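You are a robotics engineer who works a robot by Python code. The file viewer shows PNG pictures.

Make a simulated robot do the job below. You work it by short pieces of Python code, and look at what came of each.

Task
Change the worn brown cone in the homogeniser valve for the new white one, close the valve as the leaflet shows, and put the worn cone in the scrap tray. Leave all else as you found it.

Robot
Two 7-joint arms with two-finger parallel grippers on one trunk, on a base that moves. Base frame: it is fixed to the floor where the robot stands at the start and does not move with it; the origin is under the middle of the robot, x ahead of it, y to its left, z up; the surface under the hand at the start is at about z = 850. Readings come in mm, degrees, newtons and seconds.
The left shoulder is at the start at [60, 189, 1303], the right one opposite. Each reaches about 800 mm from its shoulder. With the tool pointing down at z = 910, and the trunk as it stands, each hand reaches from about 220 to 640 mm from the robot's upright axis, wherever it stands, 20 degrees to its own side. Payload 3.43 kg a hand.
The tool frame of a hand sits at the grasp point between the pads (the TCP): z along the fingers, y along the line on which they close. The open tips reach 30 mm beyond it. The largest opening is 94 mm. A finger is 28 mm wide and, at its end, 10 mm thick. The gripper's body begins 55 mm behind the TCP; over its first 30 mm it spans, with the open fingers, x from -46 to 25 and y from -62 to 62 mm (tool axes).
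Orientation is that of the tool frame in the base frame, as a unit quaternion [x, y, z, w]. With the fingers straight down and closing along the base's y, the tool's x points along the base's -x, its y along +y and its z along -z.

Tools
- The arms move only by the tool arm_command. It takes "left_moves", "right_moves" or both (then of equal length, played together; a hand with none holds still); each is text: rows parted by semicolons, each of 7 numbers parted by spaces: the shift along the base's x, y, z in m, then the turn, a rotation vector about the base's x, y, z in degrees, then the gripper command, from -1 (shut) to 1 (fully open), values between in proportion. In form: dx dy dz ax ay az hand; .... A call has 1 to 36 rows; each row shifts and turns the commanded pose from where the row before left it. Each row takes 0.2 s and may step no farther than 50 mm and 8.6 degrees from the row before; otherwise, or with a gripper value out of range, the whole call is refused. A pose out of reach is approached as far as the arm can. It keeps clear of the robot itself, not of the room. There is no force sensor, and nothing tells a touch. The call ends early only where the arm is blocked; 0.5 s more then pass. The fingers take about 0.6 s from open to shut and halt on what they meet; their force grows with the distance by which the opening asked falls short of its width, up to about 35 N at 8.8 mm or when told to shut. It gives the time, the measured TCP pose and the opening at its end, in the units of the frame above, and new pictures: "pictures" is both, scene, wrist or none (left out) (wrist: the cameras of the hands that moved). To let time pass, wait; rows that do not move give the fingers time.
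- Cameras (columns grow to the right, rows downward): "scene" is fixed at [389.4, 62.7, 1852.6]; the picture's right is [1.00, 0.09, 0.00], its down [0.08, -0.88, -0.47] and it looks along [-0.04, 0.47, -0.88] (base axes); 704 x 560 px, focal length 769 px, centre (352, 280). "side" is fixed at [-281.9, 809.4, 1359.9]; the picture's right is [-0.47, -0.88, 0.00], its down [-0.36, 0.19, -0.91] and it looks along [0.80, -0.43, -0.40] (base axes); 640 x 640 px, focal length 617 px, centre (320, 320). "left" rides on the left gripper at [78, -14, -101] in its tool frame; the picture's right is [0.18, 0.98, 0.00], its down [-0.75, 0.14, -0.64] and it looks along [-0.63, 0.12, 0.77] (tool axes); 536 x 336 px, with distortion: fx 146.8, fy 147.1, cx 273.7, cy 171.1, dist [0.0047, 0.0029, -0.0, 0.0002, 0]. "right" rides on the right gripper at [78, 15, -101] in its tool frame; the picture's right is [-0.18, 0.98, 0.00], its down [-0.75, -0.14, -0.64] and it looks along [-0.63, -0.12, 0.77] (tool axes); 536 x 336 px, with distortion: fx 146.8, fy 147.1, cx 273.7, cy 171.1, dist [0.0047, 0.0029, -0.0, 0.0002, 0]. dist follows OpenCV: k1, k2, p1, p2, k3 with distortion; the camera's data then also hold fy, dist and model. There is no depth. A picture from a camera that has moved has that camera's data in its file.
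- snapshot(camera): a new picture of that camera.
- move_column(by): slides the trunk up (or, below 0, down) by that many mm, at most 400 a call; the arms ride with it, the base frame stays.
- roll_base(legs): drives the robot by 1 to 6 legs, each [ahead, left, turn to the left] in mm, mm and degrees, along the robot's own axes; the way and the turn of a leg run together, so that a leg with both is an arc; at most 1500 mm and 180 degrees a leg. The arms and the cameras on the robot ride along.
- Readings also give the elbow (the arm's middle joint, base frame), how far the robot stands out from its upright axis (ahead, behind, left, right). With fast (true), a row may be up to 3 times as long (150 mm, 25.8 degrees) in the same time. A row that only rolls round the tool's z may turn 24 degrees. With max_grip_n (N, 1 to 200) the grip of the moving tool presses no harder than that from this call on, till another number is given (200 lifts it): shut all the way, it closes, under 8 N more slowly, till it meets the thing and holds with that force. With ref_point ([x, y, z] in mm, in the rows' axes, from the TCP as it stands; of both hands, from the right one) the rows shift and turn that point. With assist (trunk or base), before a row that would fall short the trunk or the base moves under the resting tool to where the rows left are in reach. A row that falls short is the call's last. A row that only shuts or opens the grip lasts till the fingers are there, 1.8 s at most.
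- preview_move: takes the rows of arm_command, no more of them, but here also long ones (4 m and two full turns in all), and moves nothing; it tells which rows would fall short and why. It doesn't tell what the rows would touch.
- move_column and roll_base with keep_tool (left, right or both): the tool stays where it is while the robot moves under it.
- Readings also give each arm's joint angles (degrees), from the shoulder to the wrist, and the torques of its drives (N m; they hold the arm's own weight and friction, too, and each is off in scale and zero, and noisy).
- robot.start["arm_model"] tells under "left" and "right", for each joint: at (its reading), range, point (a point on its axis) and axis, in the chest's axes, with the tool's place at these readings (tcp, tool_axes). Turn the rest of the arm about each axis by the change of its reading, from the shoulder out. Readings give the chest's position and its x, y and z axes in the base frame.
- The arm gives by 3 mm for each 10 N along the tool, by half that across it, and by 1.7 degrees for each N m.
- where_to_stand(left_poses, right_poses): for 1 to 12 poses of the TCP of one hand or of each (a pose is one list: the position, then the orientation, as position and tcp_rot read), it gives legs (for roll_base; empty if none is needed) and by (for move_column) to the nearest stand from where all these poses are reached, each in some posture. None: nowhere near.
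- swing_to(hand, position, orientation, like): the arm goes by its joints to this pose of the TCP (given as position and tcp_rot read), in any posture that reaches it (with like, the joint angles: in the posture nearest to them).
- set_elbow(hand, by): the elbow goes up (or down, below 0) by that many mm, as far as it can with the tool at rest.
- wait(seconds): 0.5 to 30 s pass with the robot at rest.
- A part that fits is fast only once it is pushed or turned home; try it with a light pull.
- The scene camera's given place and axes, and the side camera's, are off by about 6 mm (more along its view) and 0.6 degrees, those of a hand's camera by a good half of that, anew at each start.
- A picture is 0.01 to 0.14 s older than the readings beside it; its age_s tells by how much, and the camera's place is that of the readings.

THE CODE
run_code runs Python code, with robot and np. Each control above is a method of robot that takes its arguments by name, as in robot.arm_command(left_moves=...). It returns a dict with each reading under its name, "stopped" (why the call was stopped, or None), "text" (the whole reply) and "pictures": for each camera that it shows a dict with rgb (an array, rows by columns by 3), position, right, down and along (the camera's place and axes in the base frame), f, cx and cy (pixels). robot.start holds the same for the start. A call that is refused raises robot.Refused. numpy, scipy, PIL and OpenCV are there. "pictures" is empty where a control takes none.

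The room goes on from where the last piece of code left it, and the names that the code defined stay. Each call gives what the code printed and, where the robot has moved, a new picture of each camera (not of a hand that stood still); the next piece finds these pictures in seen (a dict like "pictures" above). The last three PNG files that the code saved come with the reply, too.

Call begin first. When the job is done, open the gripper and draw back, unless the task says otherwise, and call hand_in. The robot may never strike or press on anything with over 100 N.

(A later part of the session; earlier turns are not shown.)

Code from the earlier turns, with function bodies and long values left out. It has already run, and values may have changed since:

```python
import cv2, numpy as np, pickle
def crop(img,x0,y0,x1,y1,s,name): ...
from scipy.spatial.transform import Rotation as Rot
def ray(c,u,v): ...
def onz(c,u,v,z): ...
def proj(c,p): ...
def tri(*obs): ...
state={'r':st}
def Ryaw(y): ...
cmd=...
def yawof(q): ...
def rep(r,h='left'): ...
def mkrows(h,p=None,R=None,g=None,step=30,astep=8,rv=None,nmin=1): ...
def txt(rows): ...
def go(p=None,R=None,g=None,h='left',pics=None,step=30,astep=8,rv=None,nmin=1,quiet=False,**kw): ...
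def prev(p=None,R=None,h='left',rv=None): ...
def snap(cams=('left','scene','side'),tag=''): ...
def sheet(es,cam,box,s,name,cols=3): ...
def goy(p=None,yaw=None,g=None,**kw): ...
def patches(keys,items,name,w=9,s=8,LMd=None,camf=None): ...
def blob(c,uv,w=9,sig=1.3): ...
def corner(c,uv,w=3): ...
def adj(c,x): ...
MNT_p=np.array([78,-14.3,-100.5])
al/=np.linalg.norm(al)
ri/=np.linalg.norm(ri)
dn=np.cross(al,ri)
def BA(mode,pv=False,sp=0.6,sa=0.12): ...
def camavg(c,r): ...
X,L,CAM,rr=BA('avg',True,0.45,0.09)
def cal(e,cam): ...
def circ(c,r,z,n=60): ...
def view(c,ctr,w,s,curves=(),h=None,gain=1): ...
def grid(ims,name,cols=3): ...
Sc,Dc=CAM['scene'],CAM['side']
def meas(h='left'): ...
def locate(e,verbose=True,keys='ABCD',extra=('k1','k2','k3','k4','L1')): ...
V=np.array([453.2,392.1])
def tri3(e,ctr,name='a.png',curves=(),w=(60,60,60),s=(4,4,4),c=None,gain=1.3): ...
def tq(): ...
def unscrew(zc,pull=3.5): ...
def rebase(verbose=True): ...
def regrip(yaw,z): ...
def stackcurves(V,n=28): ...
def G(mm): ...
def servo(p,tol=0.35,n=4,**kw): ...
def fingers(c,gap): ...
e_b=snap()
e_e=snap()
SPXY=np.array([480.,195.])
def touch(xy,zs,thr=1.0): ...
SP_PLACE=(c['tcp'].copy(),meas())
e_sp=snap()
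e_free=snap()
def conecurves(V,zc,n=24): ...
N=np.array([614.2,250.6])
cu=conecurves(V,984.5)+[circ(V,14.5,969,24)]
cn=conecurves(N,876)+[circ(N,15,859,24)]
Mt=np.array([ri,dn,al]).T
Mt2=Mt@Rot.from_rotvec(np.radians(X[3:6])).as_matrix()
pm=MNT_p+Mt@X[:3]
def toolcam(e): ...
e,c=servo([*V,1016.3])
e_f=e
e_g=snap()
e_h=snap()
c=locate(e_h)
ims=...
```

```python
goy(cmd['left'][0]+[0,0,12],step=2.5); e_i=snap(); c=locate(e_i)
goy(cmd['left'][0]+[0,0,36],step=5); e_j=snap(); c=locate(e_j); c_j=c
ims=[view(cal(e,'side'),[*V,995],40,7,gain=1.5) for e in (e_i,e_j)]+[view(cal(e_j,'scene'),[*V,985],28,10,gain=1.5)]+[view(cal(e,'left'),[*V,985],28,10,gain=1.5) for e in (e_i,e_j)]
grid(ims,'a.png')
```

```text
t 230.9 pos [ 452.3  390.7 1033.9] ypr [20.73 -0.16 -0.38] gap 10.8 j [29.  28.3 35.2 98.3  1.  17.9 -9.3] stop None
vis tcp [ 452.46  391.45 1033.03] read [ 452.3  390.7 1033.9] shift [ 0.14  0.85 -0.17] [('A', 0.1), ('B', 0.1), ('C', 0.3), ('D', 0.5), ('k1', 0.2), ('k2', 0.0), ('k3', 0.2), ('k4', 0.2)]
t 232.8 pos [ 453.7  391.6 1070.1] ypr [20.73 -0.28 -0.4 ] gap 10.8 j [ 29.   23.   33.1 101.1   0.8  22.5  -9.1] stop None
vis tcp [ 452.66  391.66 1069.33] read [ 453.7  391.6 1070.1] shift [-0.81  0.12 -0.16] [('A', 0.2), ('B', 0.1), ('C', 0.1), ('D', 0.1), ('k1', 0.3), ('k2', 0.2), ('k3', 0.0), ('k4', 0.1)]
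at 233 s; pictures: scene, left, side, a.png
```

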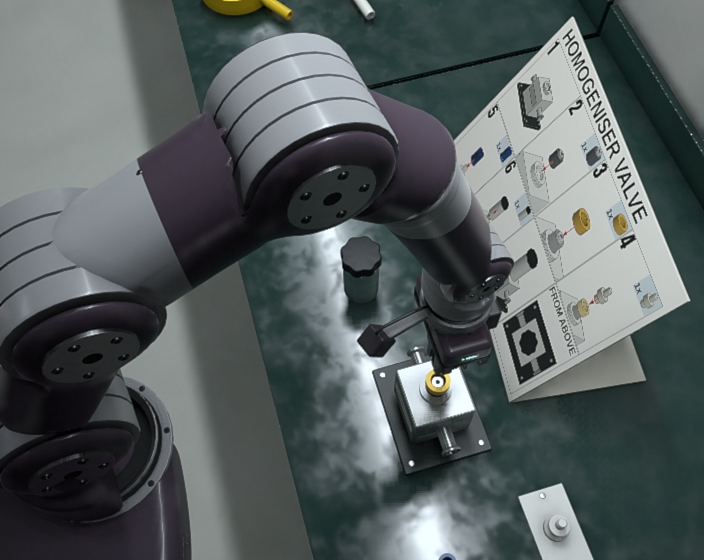

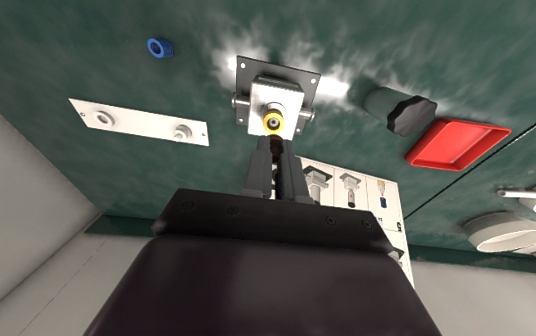

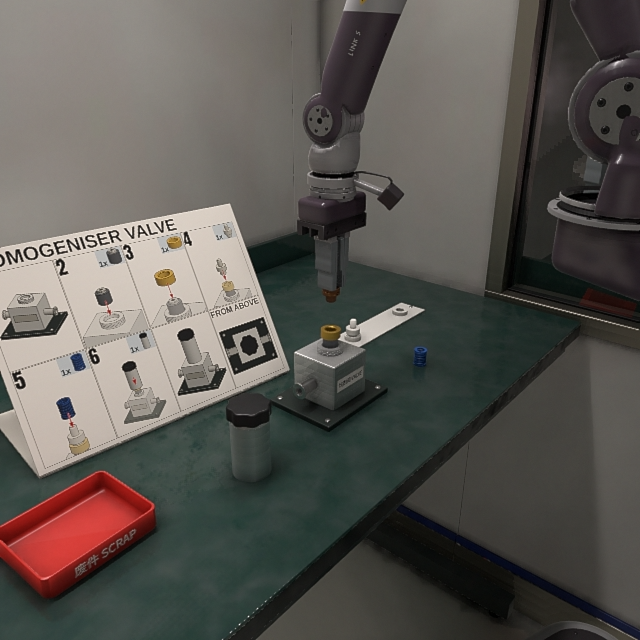

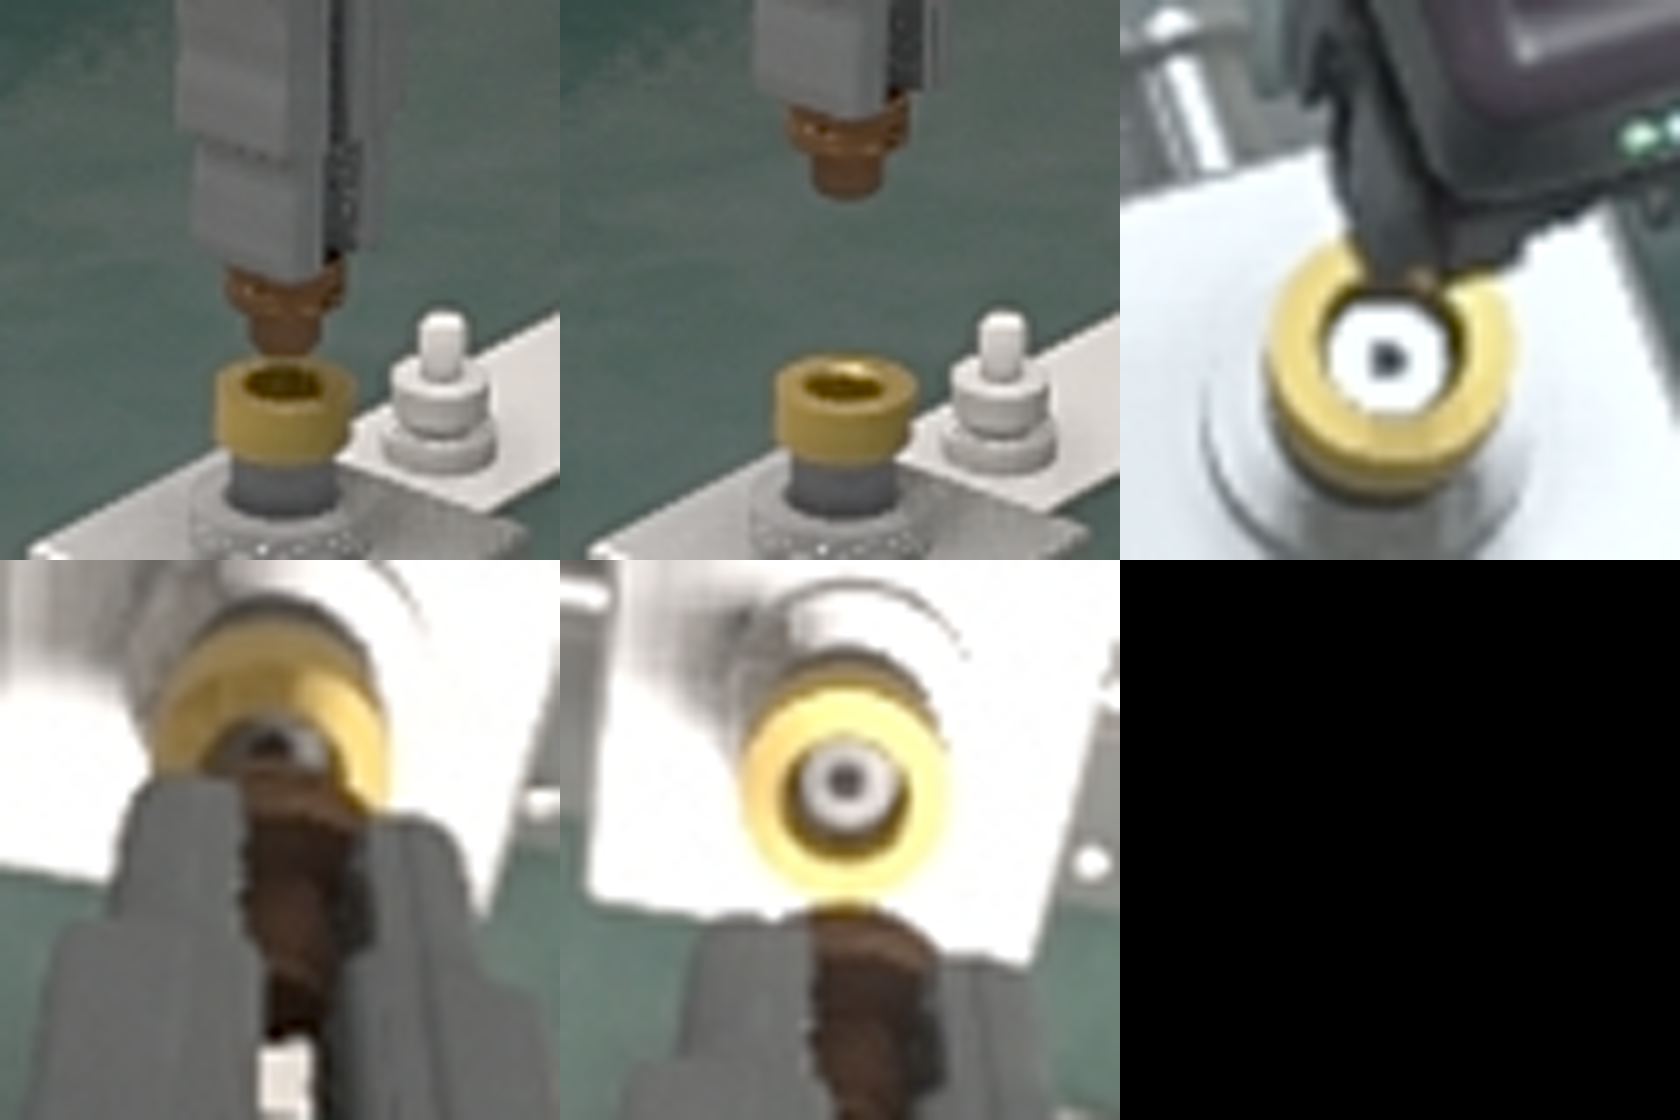

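```python
goy([540,230,1100])
r=robot.move_column(by=-110); state['r']=r; rep(r); print(r['right_position'],r['right_elbow'],r['chest position'])
cmd['right'][0]=meas('right'); e,c=rebase()
S2=np.array([672.4,100.5])
prev([*S2,960])
r=goy([*S2,990],step=20); r=goy([*S2,950],step=15); e_k,c_k=rebase(); print(r['left_elbow'])
cu=[circ(S2,15,859,30),circ(S2,8.3,859,20)]
grid([view(c_k,[*S2,859],24,12,cu),view(cal(e_k,'side'),[*S2,875],24,12,cu),view(CAM[10],[*S2,859],24,12,cu),view(CAM[12],[*S2,859],24,12,cu)],'a.png',2)
```

```text
t 235.1 pos [ 539.   229.2 1100.2] ypr [20.73 -0.16 -0.38] gap 10.8 j [ 1.2 25.9 27.6 93.8  0.3 32.4 19.2] stop None
t 237.4 pos [539.8 230.1 991.3] ypr [20.73 -0.28 -0.4 ] gap 10.8 j [ 1.3 26.5 26.7 94.4  0.3 32.  19.1] stop None
[354.3, -68.1, 1061.6] [208.3, -130.9, 1490.6] [85.9, 33.1, 1197.2]
vis tcp [539.56 228.92 991.23] read [539.8 230.1 991.3] shift [-0.02 -0.94 -0.14] [('A', 0.1), ('B', 0.1), ('C', 0.3), ('k2', 3.0), ('k3', 0.1), ('k4', 0.1), ('L1', 0.1)]
every row is in reach
t 240.3 pos [668.4 101.5 988.6] ypr [20.73 -0.28 -0.4 ] gap 10.8 j [-12.8  57.6   7.5  59.    0.1  55.4  33.4] stop None
t 241.3 pos [672.9 100.9 950.5] ypr [20.73 -0.18 -0.27] gap 10.8 j [-12.8  62.5   8.3  56.3   0.1  52.6  33.4] stop None
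vis tcp [673.02 101.67 949.73] read [672.9 100.9 950.5] shift [ 0.35  0.36 -0.52] [('C', 0.6), ('k1', 0.1), ('k2', 0.1), ('k3', 0.1), ('k4', 0.2), ('L1', 0.2)]
[437.4, 155.0, 1293.1]
at 241 s; pictures: scene, right, left, side, a.png
```

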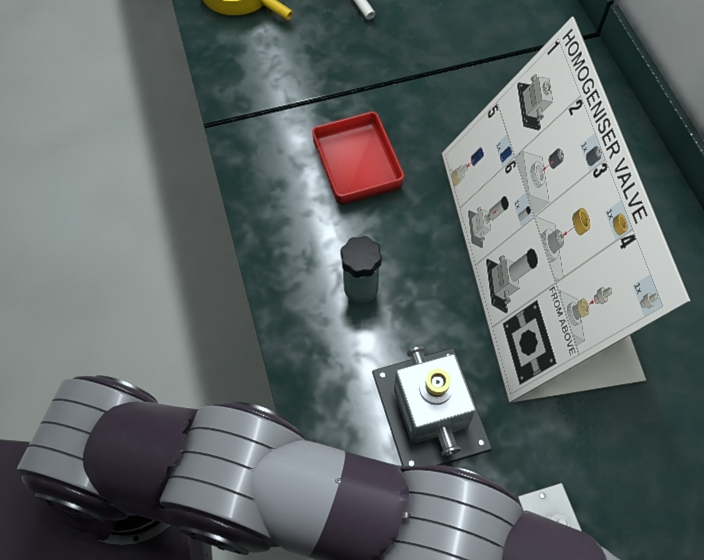

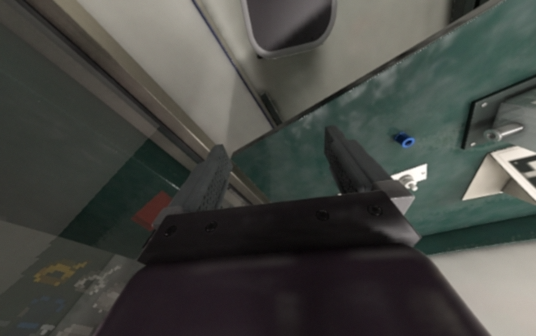

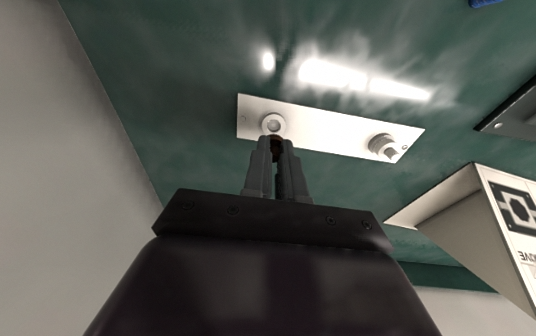

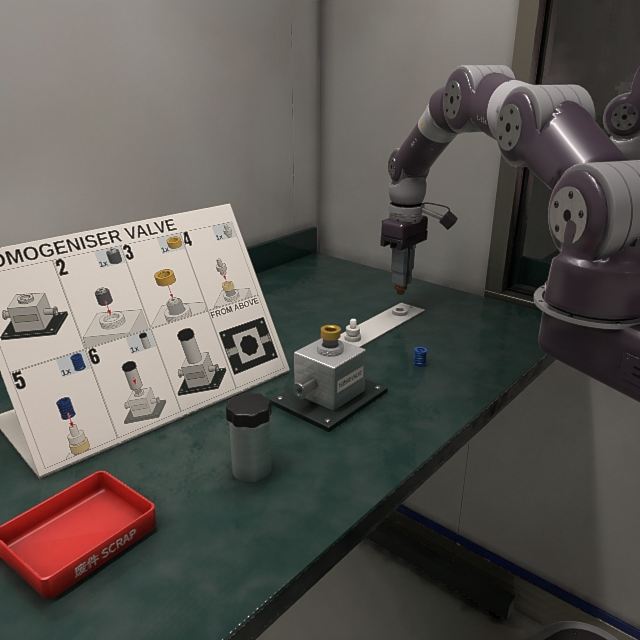

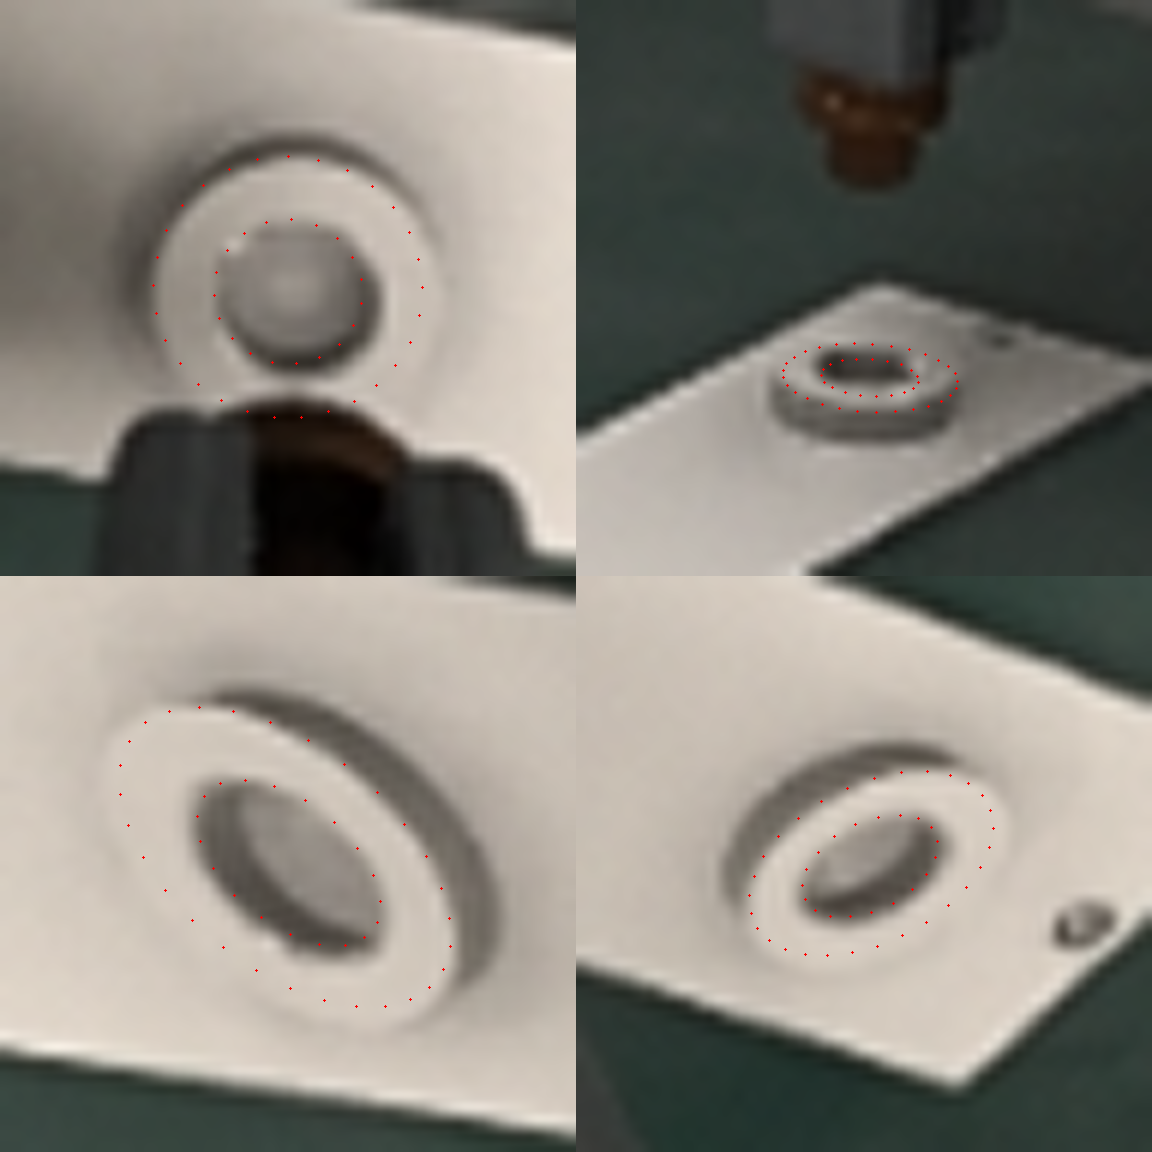

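```python
S2=np.array([672.3,101.3]); T=S2-[0.6,0.7]
goy([*T,919],step=10); e,c=servo([*T,919],tol=0.5,n=3); e1=e
touch(T,[914,910,908,906.5,905.5],thr=2)
e=snap(); c=locate(e)
grid([view(cal(e1,'side'),[*S2,870],24,12,gain=1.5),view(cal(e,'side'),[*S2,870],24,12,gain=1.5),view(c,[*S2,870],24,12,gain=1.5)],'a.png',3)
```

```text
t 242.6 pos [670.5 100.  918.4] ypr [20.73 -0.18 -0.27] gap 10.8 j [-13.   65.8   9.2  54.8   0.1  49.8  33.6] stop None
  servo err [0.72 0.38 0.94] read [-1.2 -0.6 -0.6]
  servo err [-0.1   0.48  0.09] read [-0.6  0.9  0.6]
914 [671.5 101.3 914.9] [  1.09 -18.16 -10.01  -4.06   0.23  -0.17   0.28]
910 [671.9 100.9 909.6] [  0.65 -18.16 -10.26  -4.35   0.23  -0.16   0.31]
908 [670.3 100.  909.2] [  0.77 -17.7  -10.4   -4.52   0.19  -0.15   0.3 ]
906.5 [671.2 100.7 907.5] [  0.69 -17.74 -10.22  -4.37   0.2   -0.14   0.3 ]
905.5 [671.2 100.7 907.5] [  0.16 -16.13  -9.7   -4.07   0.23  -0.19   0.33]
vis tcp [671.9  100.96 906.99] read [671.2 100.7 907.5] shift [ 0.32 -0.12 -0.8 ] [('k1', 0.2), ('k2', 1.7), ('k3', 0.7), ('k4', 0.2), ('L1', 0.1)]
at 245 s; pictures: scene, left, side, a.png
```

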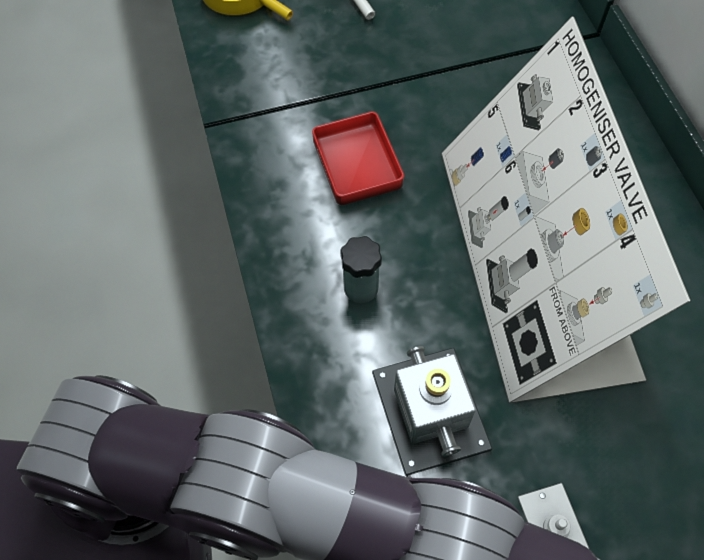

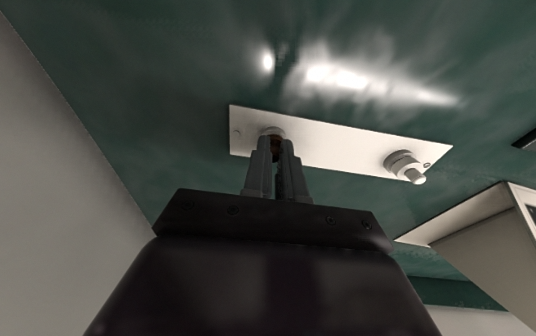

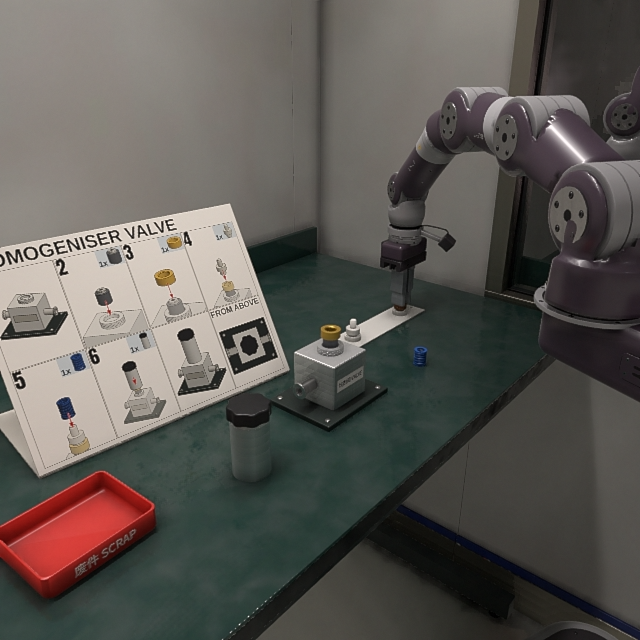

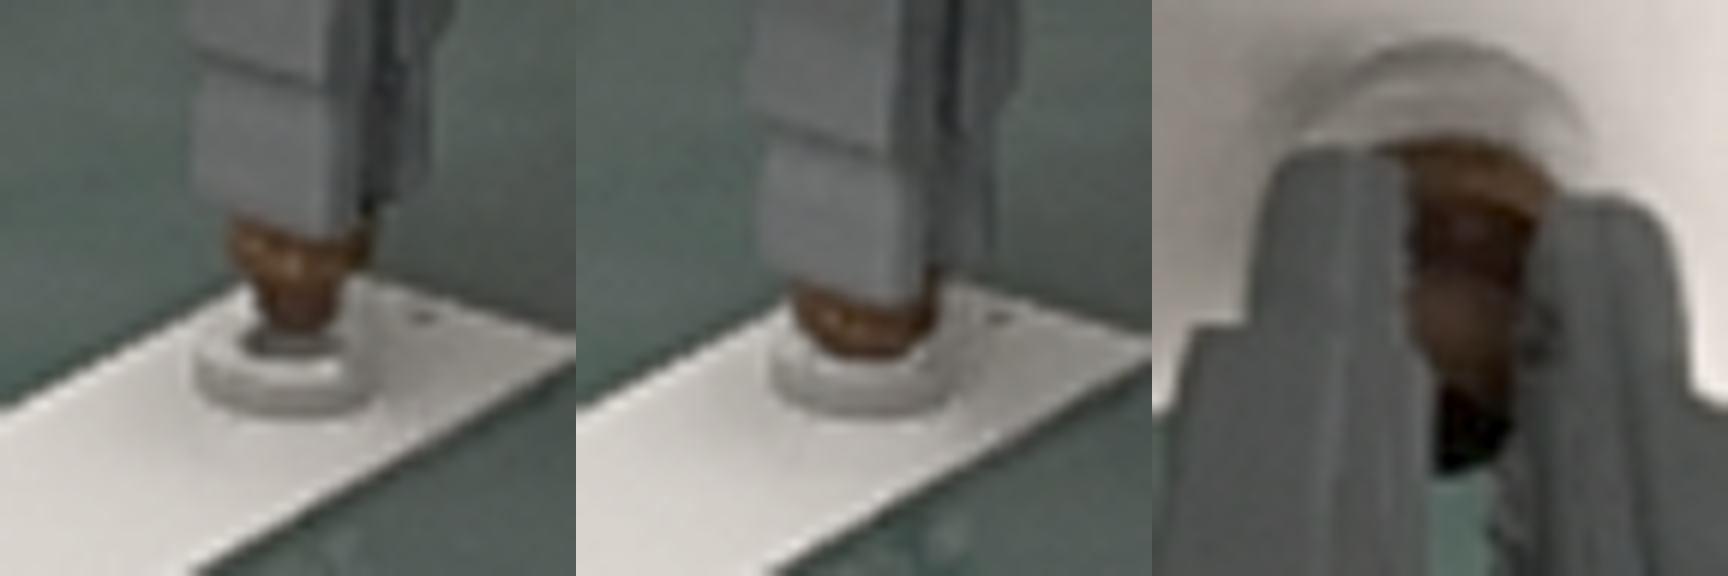

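```python
goy([*T,906.5],quiet=True); goy(g=G(18),quiet=True); goy(g=G(34)); goy([*T,950],step=10); e_w,c_w=rebase()
goy([*N,950],step=25); e,c=servo([*N,945],n=2); e_n,c_n=e,c
goy([*N,915],step=8); e,c=rebase(); 
grid([view(c_w,[*S2,875],24,12,conecurves(S2,876),gain=1.3),view(c_n,[*N,875],24,12,conecurves(N,876)),view(c,[*N,875],24,12,conecurves(N,876))],'a.png',3)
```

```text
t 246.7 pos [671.2 102.8 907. ] ypr [20.73 -0.2  -0.15] gap 33.9 j [-12.9  67.7   9.1  53.5  -0.1  49.5  33.6] stop None
t 248.1 pos [672.4 101.7 950.4] ypr [20.73 -0.2  -0.15] gap 33.9 j [-12.9  62.1   8.6  56.4  -0.1  52.6  33.6] stop None
vis tcp [671.79 101.4  949.87] read [672.4 101.7 950.4] shift [-0.59  0.34 -0.2 ] [('C', 0.6), ('k1', 0.0), ('k2', 0.2), ('k3', 0.1), ('k4', 0.5), ('L1', 0.2)]
t 249.9 pos [613.5 251.3 950.2] ypr [20.73 -0.18 -0.27] gap 33.9 j [ 3.6 45.8 18.9 76.7  0.2 38.3 16.9] stop None
  servo err [ 0.54  0.01 -4.98] read [-0.7  0.7  5.2]
  servo err [ 0.22  0.12 -1.13] read [-1.  -0.2  0.4]
t 251.6 pos [615.1 249.8 914.3] ypr [20.73 -0.09 -0.13] gap 33.9 j [ 3.5 50.5 19.9 74.1  0.1 35.3 17.2] stop None
vis tcp [614.92 249.57 914.04] read [615.1 249.8 914.3] shift [-0.22 -0.21 -0.58] [('C', 1.6), ('k1', 0.5), ('k3', 0.0), ('L1', 0.0)]
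at 252 s; pictures: scene, left, side, a.png
```

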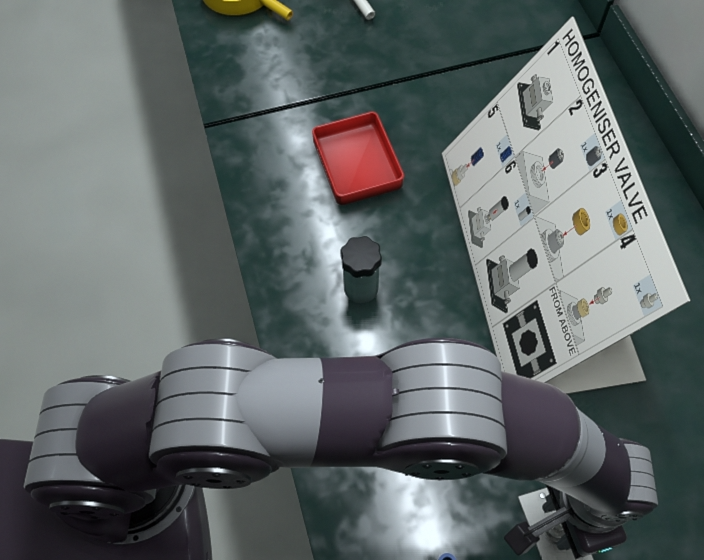

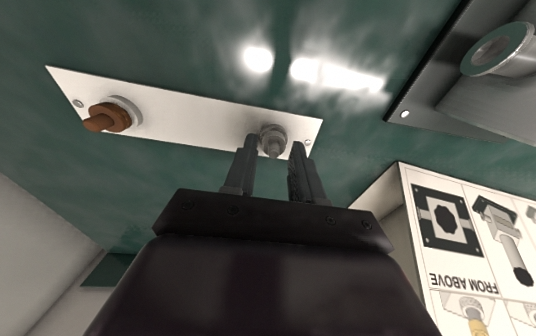

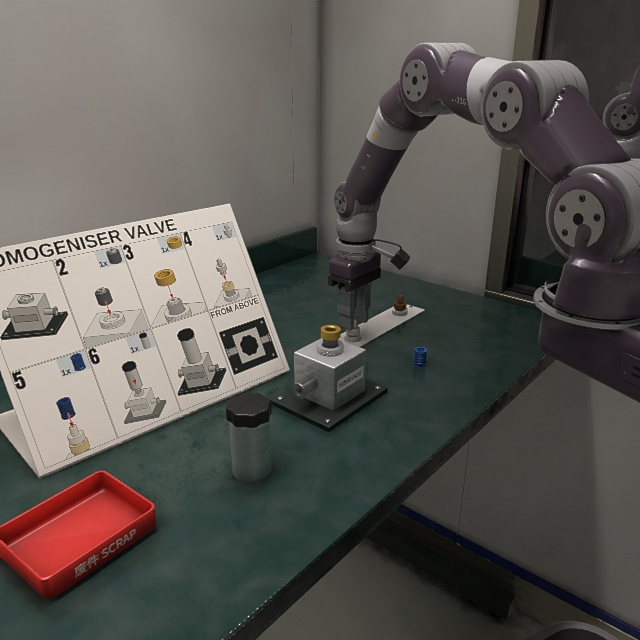

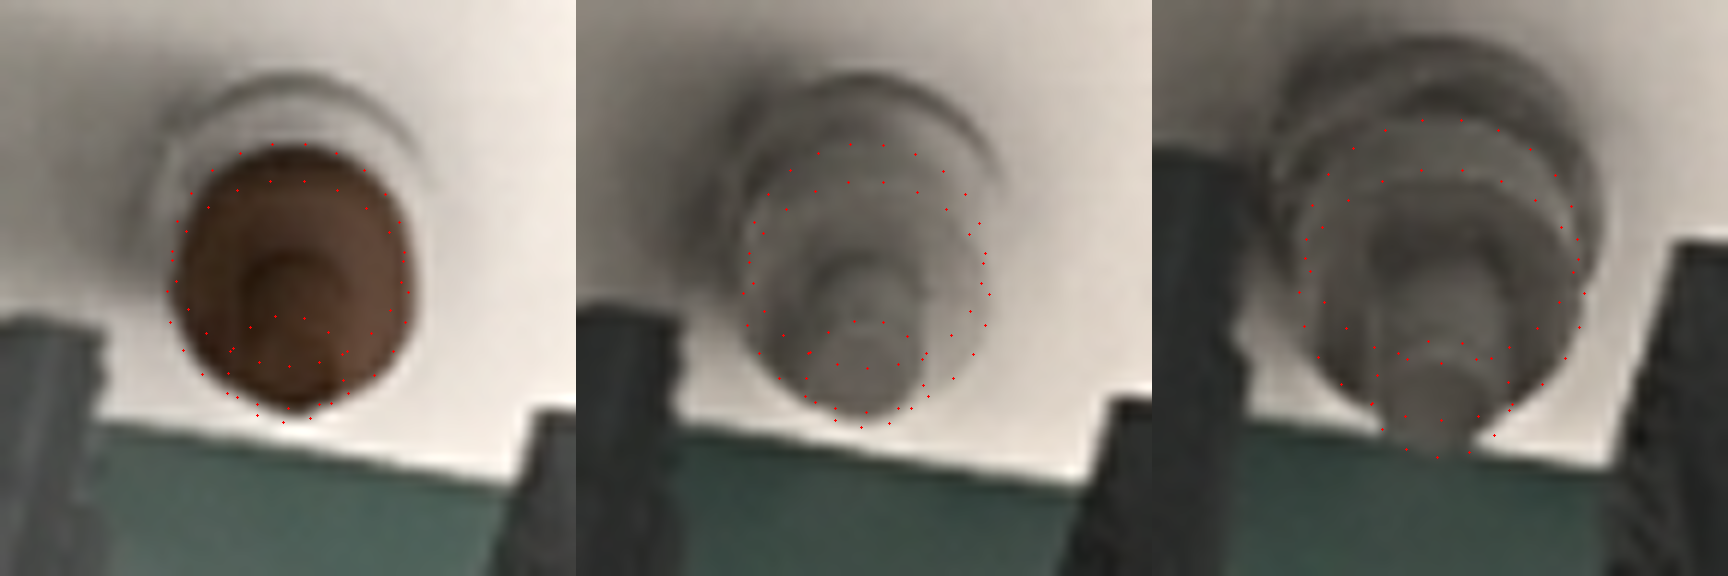

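```python
T=N+[0.1,-0.7]
goy([*T,907.7],step=4); e,c=servo([*T,907.7],tol=0.45,n=3); e1=e
goy(g=-1,max_grip_n=25); e2=snap(); c=locate(e2); NC_GRIP=c['tcp'].copy()
goy(cmd['left'][0]+[0,0,14],step=3); goy(cmd['left'][0]+[0,0,30],step=10); e3=snap(); c=locate(e3)
ims=[view(cal(e,'side'),[*N,890],28,9,gain=1.3) for e in (e1,e2,e3)]+[view(toolcam(e),[0,0,35],24,10,gain=1.5) for e in (e2,e3,e_k)]
grid(ims,'a.png')
```

```text
t 252.3 pos [614.3 251.2 908.7] ypr [20.73 -0.2  -0.15] gap 33.9 j [ 3.6 51.1 20.1 73.8  0.1 34.8 17.1] stop None
  servo err [-0.1  -0.59 -1.21] read [-0.   1.3  1. ]
  servo err [ 0.01  0.41 -0.19] read [-0.4 -1.  -0.1]
t 254.4 pos [613.7 248.7 907.6] ypr [20.73  0.11  0.02] gap 10.9 j [ 3.5 51.4 20.  73.5  0.1 35.1 17.1] stop None
vis tcp [614.29 249.06 907.67] read [613.7 248.7 907.6] shift [0.79 0.18 0.37] [('C', 0.9), ('k1', 0.1), ('k3', 0.0), ('k4', 1.9), ('L1', 0.1)]
t 255.7 pos [614.8 250.5 921.2] ypr [20.73  0.02 -0.11] gap 10.9 j [ 3.6 49.6 19.7 74.5  0.1 36.2 17. ] stop None
t 256.8 pos [613.7 250.8 951.3] ypr [20.73  0.02 -0.11] gap 10.9 j [ 3.6 45.9 18.8 76.1  0.1 39.2 17. ] stop None
vis tcp [614.08 250.16 951.29] read [613.7 250.8 951.3] shift [-0.36 -0.38  0.55] [('C', 0.1), ('D', 1.2), ('k1', 0.1), ('k2', 0.2), ('k3', 0.1), ('k4', 0.1), ('L1', 0.1)]
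at 257 s; pictures: scene, left, side, a.png
```

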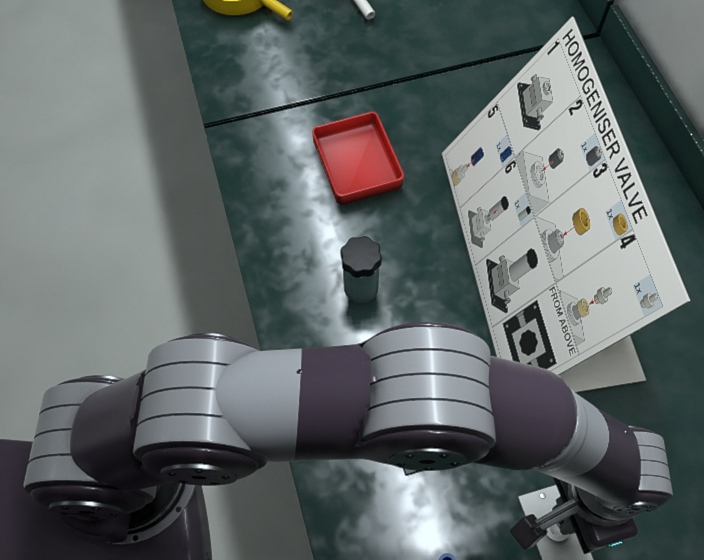

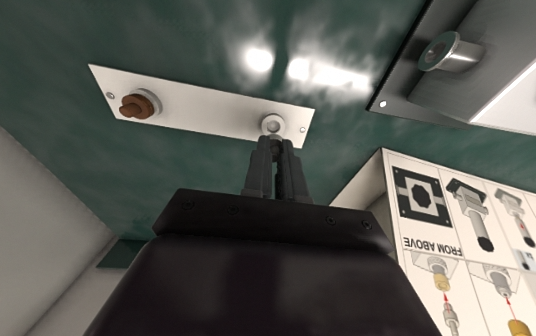

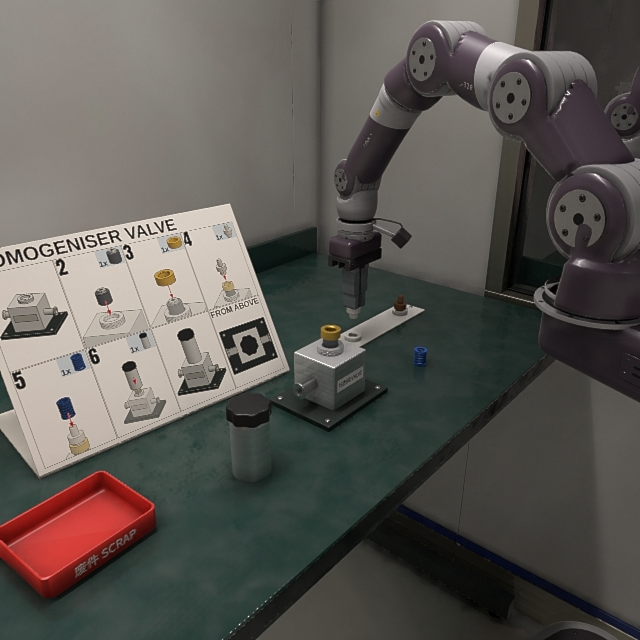

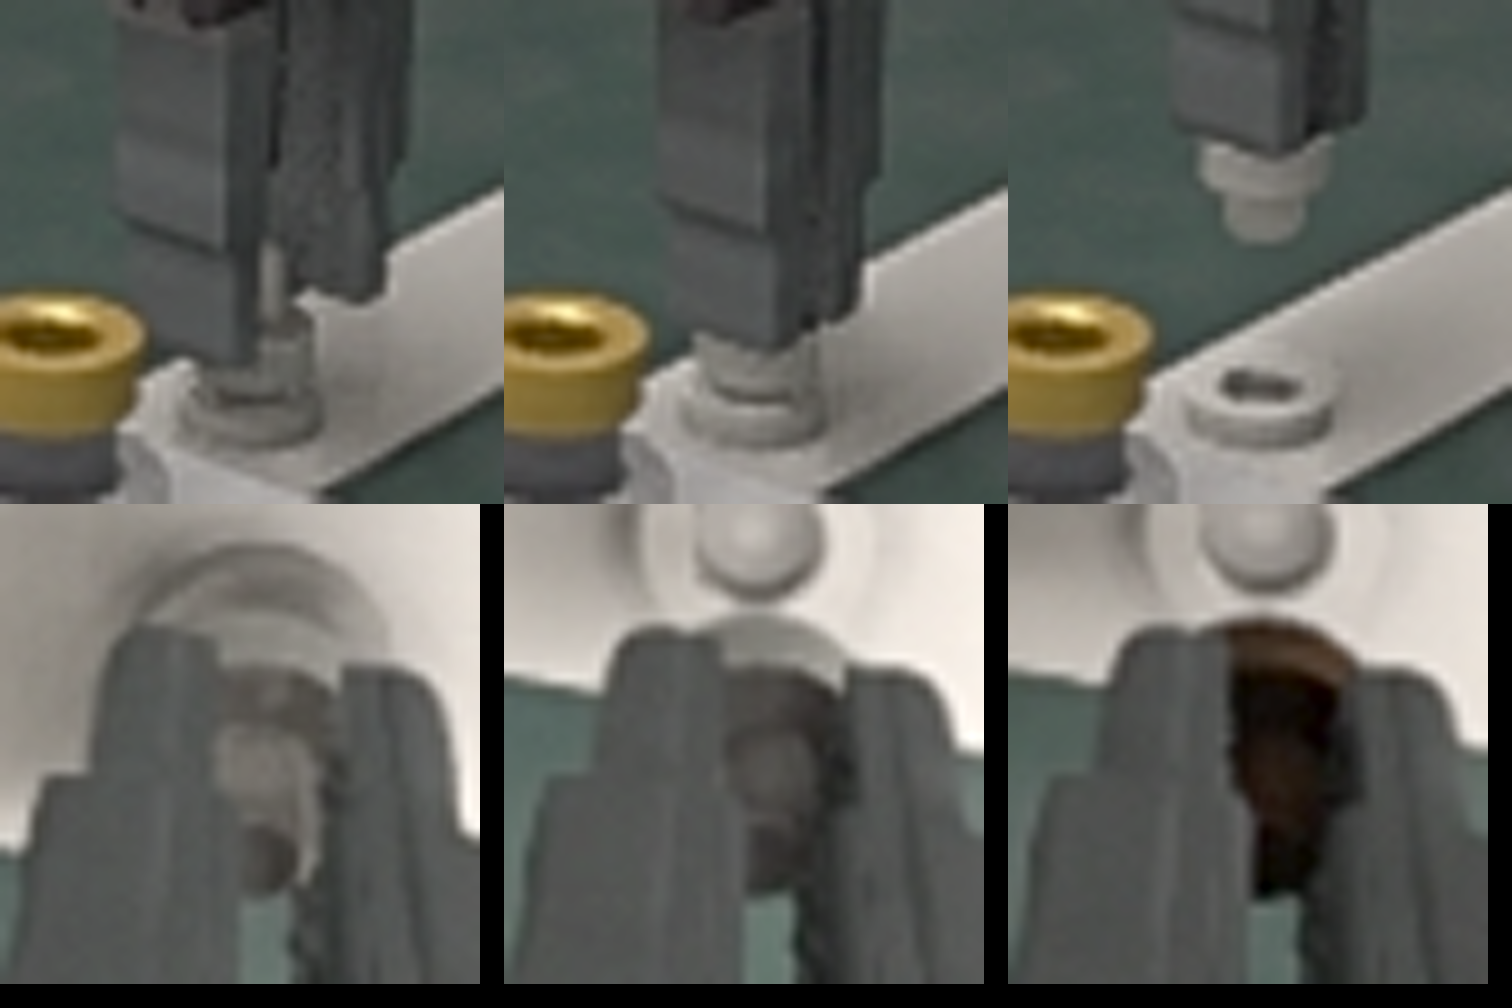

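```python
goy([*N,1070],step=25)
r=robot.move_column(by=60); state['r']=r; rep(r); cmd['right'][0]=meas('right'); e,c=rebase()
T=V-[0.05,0.7]
goy([*T,1075],step=25); goy([*T,1045],step=10); e,c=servo([*T,1045],n=2); e1,c1=e,c
goy([*T,1030],step=5); e,c=servo([*T,1030],tol=0.4)
cu=[circ(V,14.5,970,24),circ(V,8.3,969,20)]
grid([view(cal(e,'side'),[*V,980],24,12,[circ(V,7.5,975.3,16)]+cu,gain=1.3),view(cal(e,'scene'),[*V,980],24,12,cu,gain=1.3),view(c1,[*V,975],24,12,cu,gain=1.3),view(c,[*V,975],24,12,cu,gain=1.3)],'a.png',2)
```

```text
t 258.2 pos [ 612.7  252.  1069.8] ypr [20.73  0.02 -0.11] gap 10.9 j [ 3.7 34.4 13.6 78.6  0.1 53.2 16.9] stop None
t 259.5 pos [ 613.6  252.2 1129.1] ypr [20.73  0.02 -0.11] gap 10.9 j [ 3.8 34.6 13.2 79.   0.1 53.1 16.8] stop None
vis tcp [ 614.    251.81 1128.6 ] read [ 613.6  252.2 1129.1] shift [ 0.13 -0.08 -0.42] [('B', 0.1), ('C', 0.1), ('D', 0.8), ('k1', 0.9), ('k2', 0.2), ('k3', 0.0), ('k4', 0.1), ('L1', 0.3)]
t 261.8 pos [ 453.3  391.3 1075.5] ypr [20.73  0.02 -0.11] gap 10.9 j [ 28.9  18.   26.6 105.2   0.3  30.1  -8.5] stop None
t 262.9 pos [ 452.6  391.5 1047. ] ypr [20.73  0.04 -0.23] gap 10.9 j [ 29.   21.5  28.8 104.1   0.4  25.6  -8.7] stop None
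  servo err [ 0.55 -0.68 -0.83] read [-0.55  0.1   2.  ]
  servo err [-0.21 -0.26 -1.03] read [ 1.05 -0.4   1.1 ]
t 264.7 pos [ 451.6  391.8 1028.4] ypr [20.73  0.04 -0.23] gap 10.9 j [ 28.9  23.7  29.9 103.1   0.4  23.2  -8.6] stop None
  servo err [-0.01 -0.18  1.34] read [-1.55  0.4  -1.6 ]
  servo err [-0.12  0.24 -0.13] read [ 0.85 -0.7   1.5 ]
at 265 s; pictures: scene, right, left, side, a.png
```

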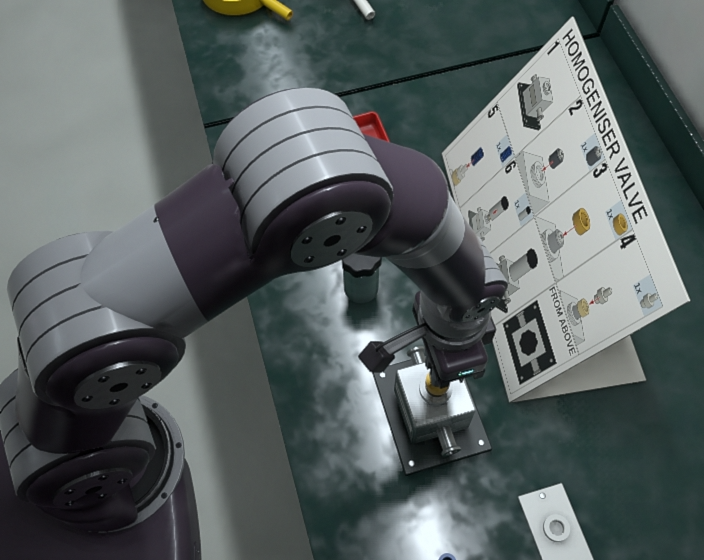

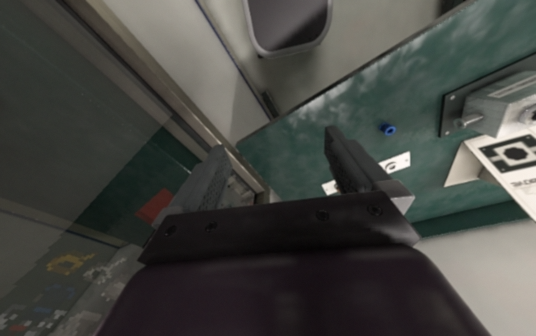

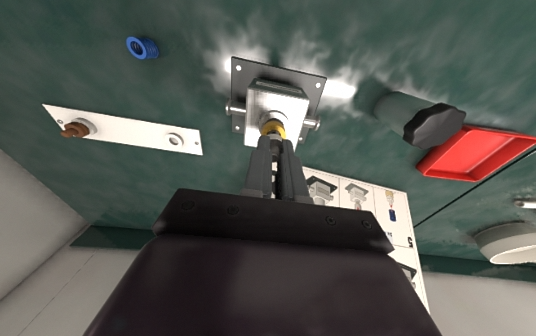

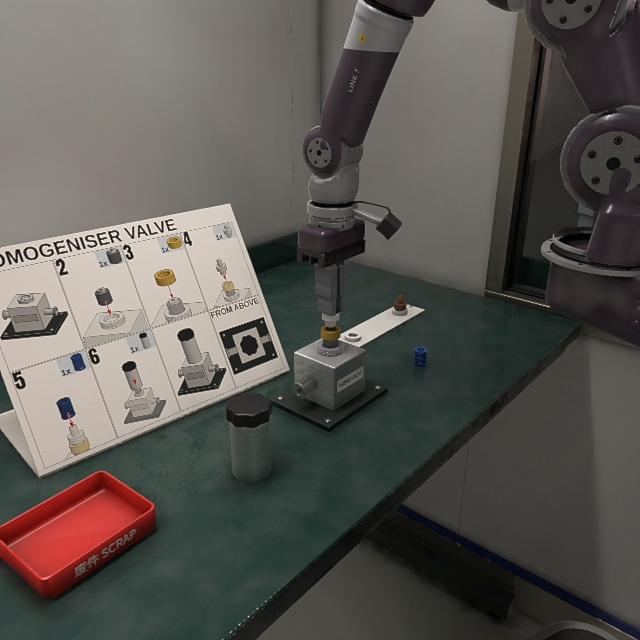

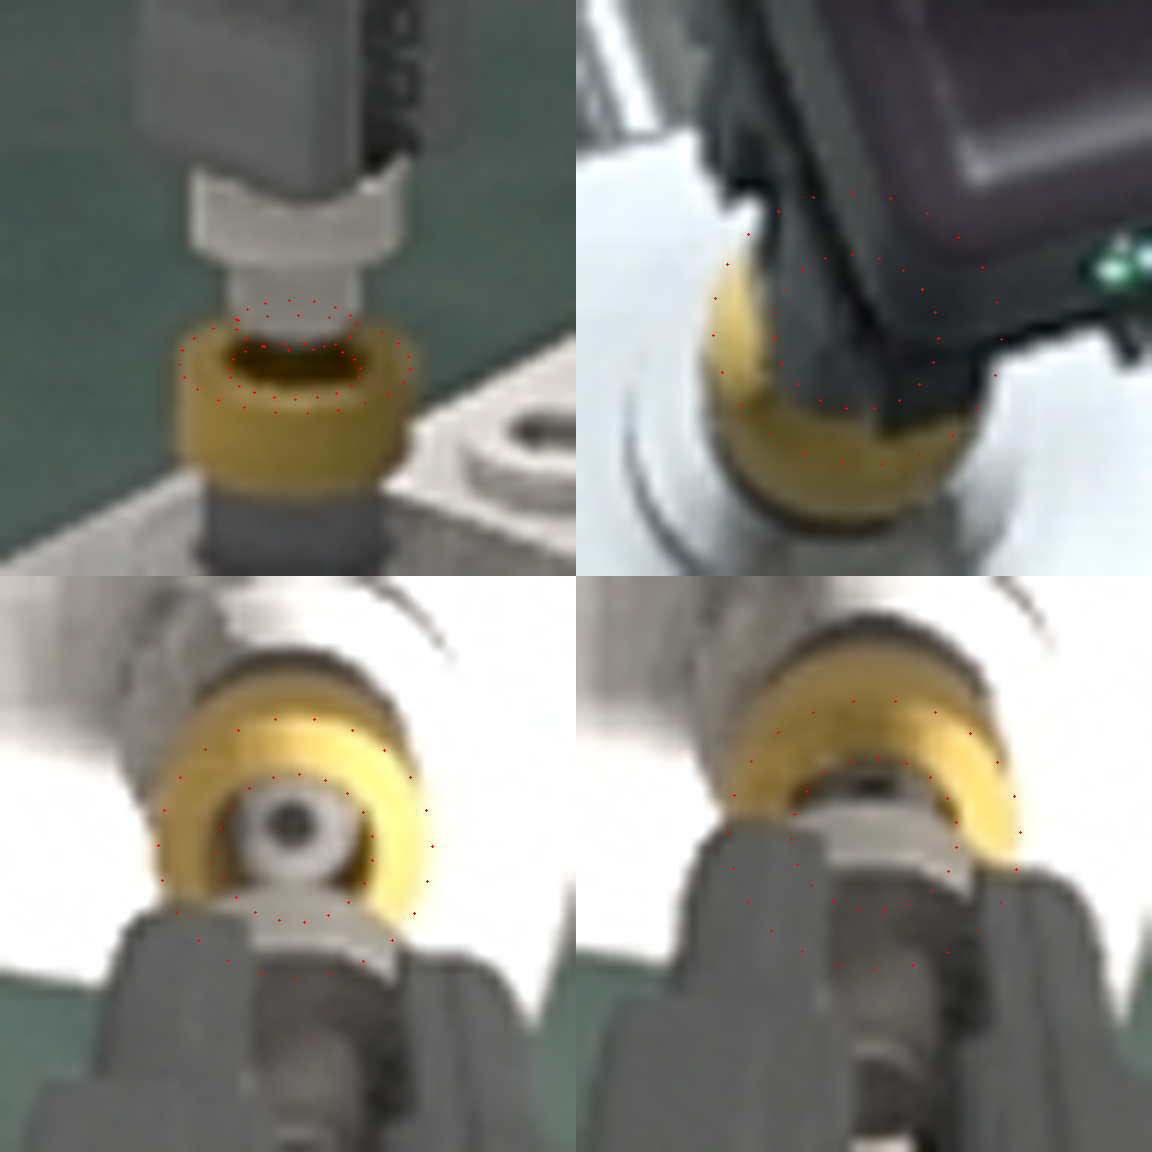

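```python
touch(T,[1026,1023,1020,1017.5,1016,1015],thr=2.2)
e=snap(); c=locate(e)
grid([view(cal(e,'side'),[*V,980],24,12,gain=1.3),view(cal(e_g,'side'),[*V,980],24,12,gain=1.3),view(c,[*V,980],24,12,gain=1.3)],'a.png',3)
```

```text
1026 [ 453.5  391.  1025.7] [  0.9  -11.68  -7.91  -2.18   0.22  -0.14   0.25]
1023 [ 454.2  390.4 1023.7] [  0.49 -11.33  -7.96  -2.34   0.12  -0.14   0.33]
1020 [ 451.5  391.2 1019.6] [  0.59 -11.28  -7.95  -2.52   0.2   -0.13   0.33]
1017.5 [ 452.6  391.3 1018.6] [  0.9  -11.71  -7.89  -2.39   0.24  -0.13   0.27]
1016 [ 453.1  392.2 1018. ] [  0.74 -11.74  -7.9   -2.14   0.14  -0.17   0.35]
1015 [ 453.1  392.3 1017.9] [  0.09 -10.07  -6.81  -2.28   0.23  -0.19   0.3 ]
vis tcp [ 453.26  391.46 1016.39] read [ 453.1  392.3 1017.9] shift [ 0.06 -0.22 -0.86] [('A', 0.1), ('B', 0.1), ('C', 0.1), ('k1', 0.1), ('k2', 0.2), ('k3', 0.1)]
at 268 s; pictures: scene, left, side, a.png
```

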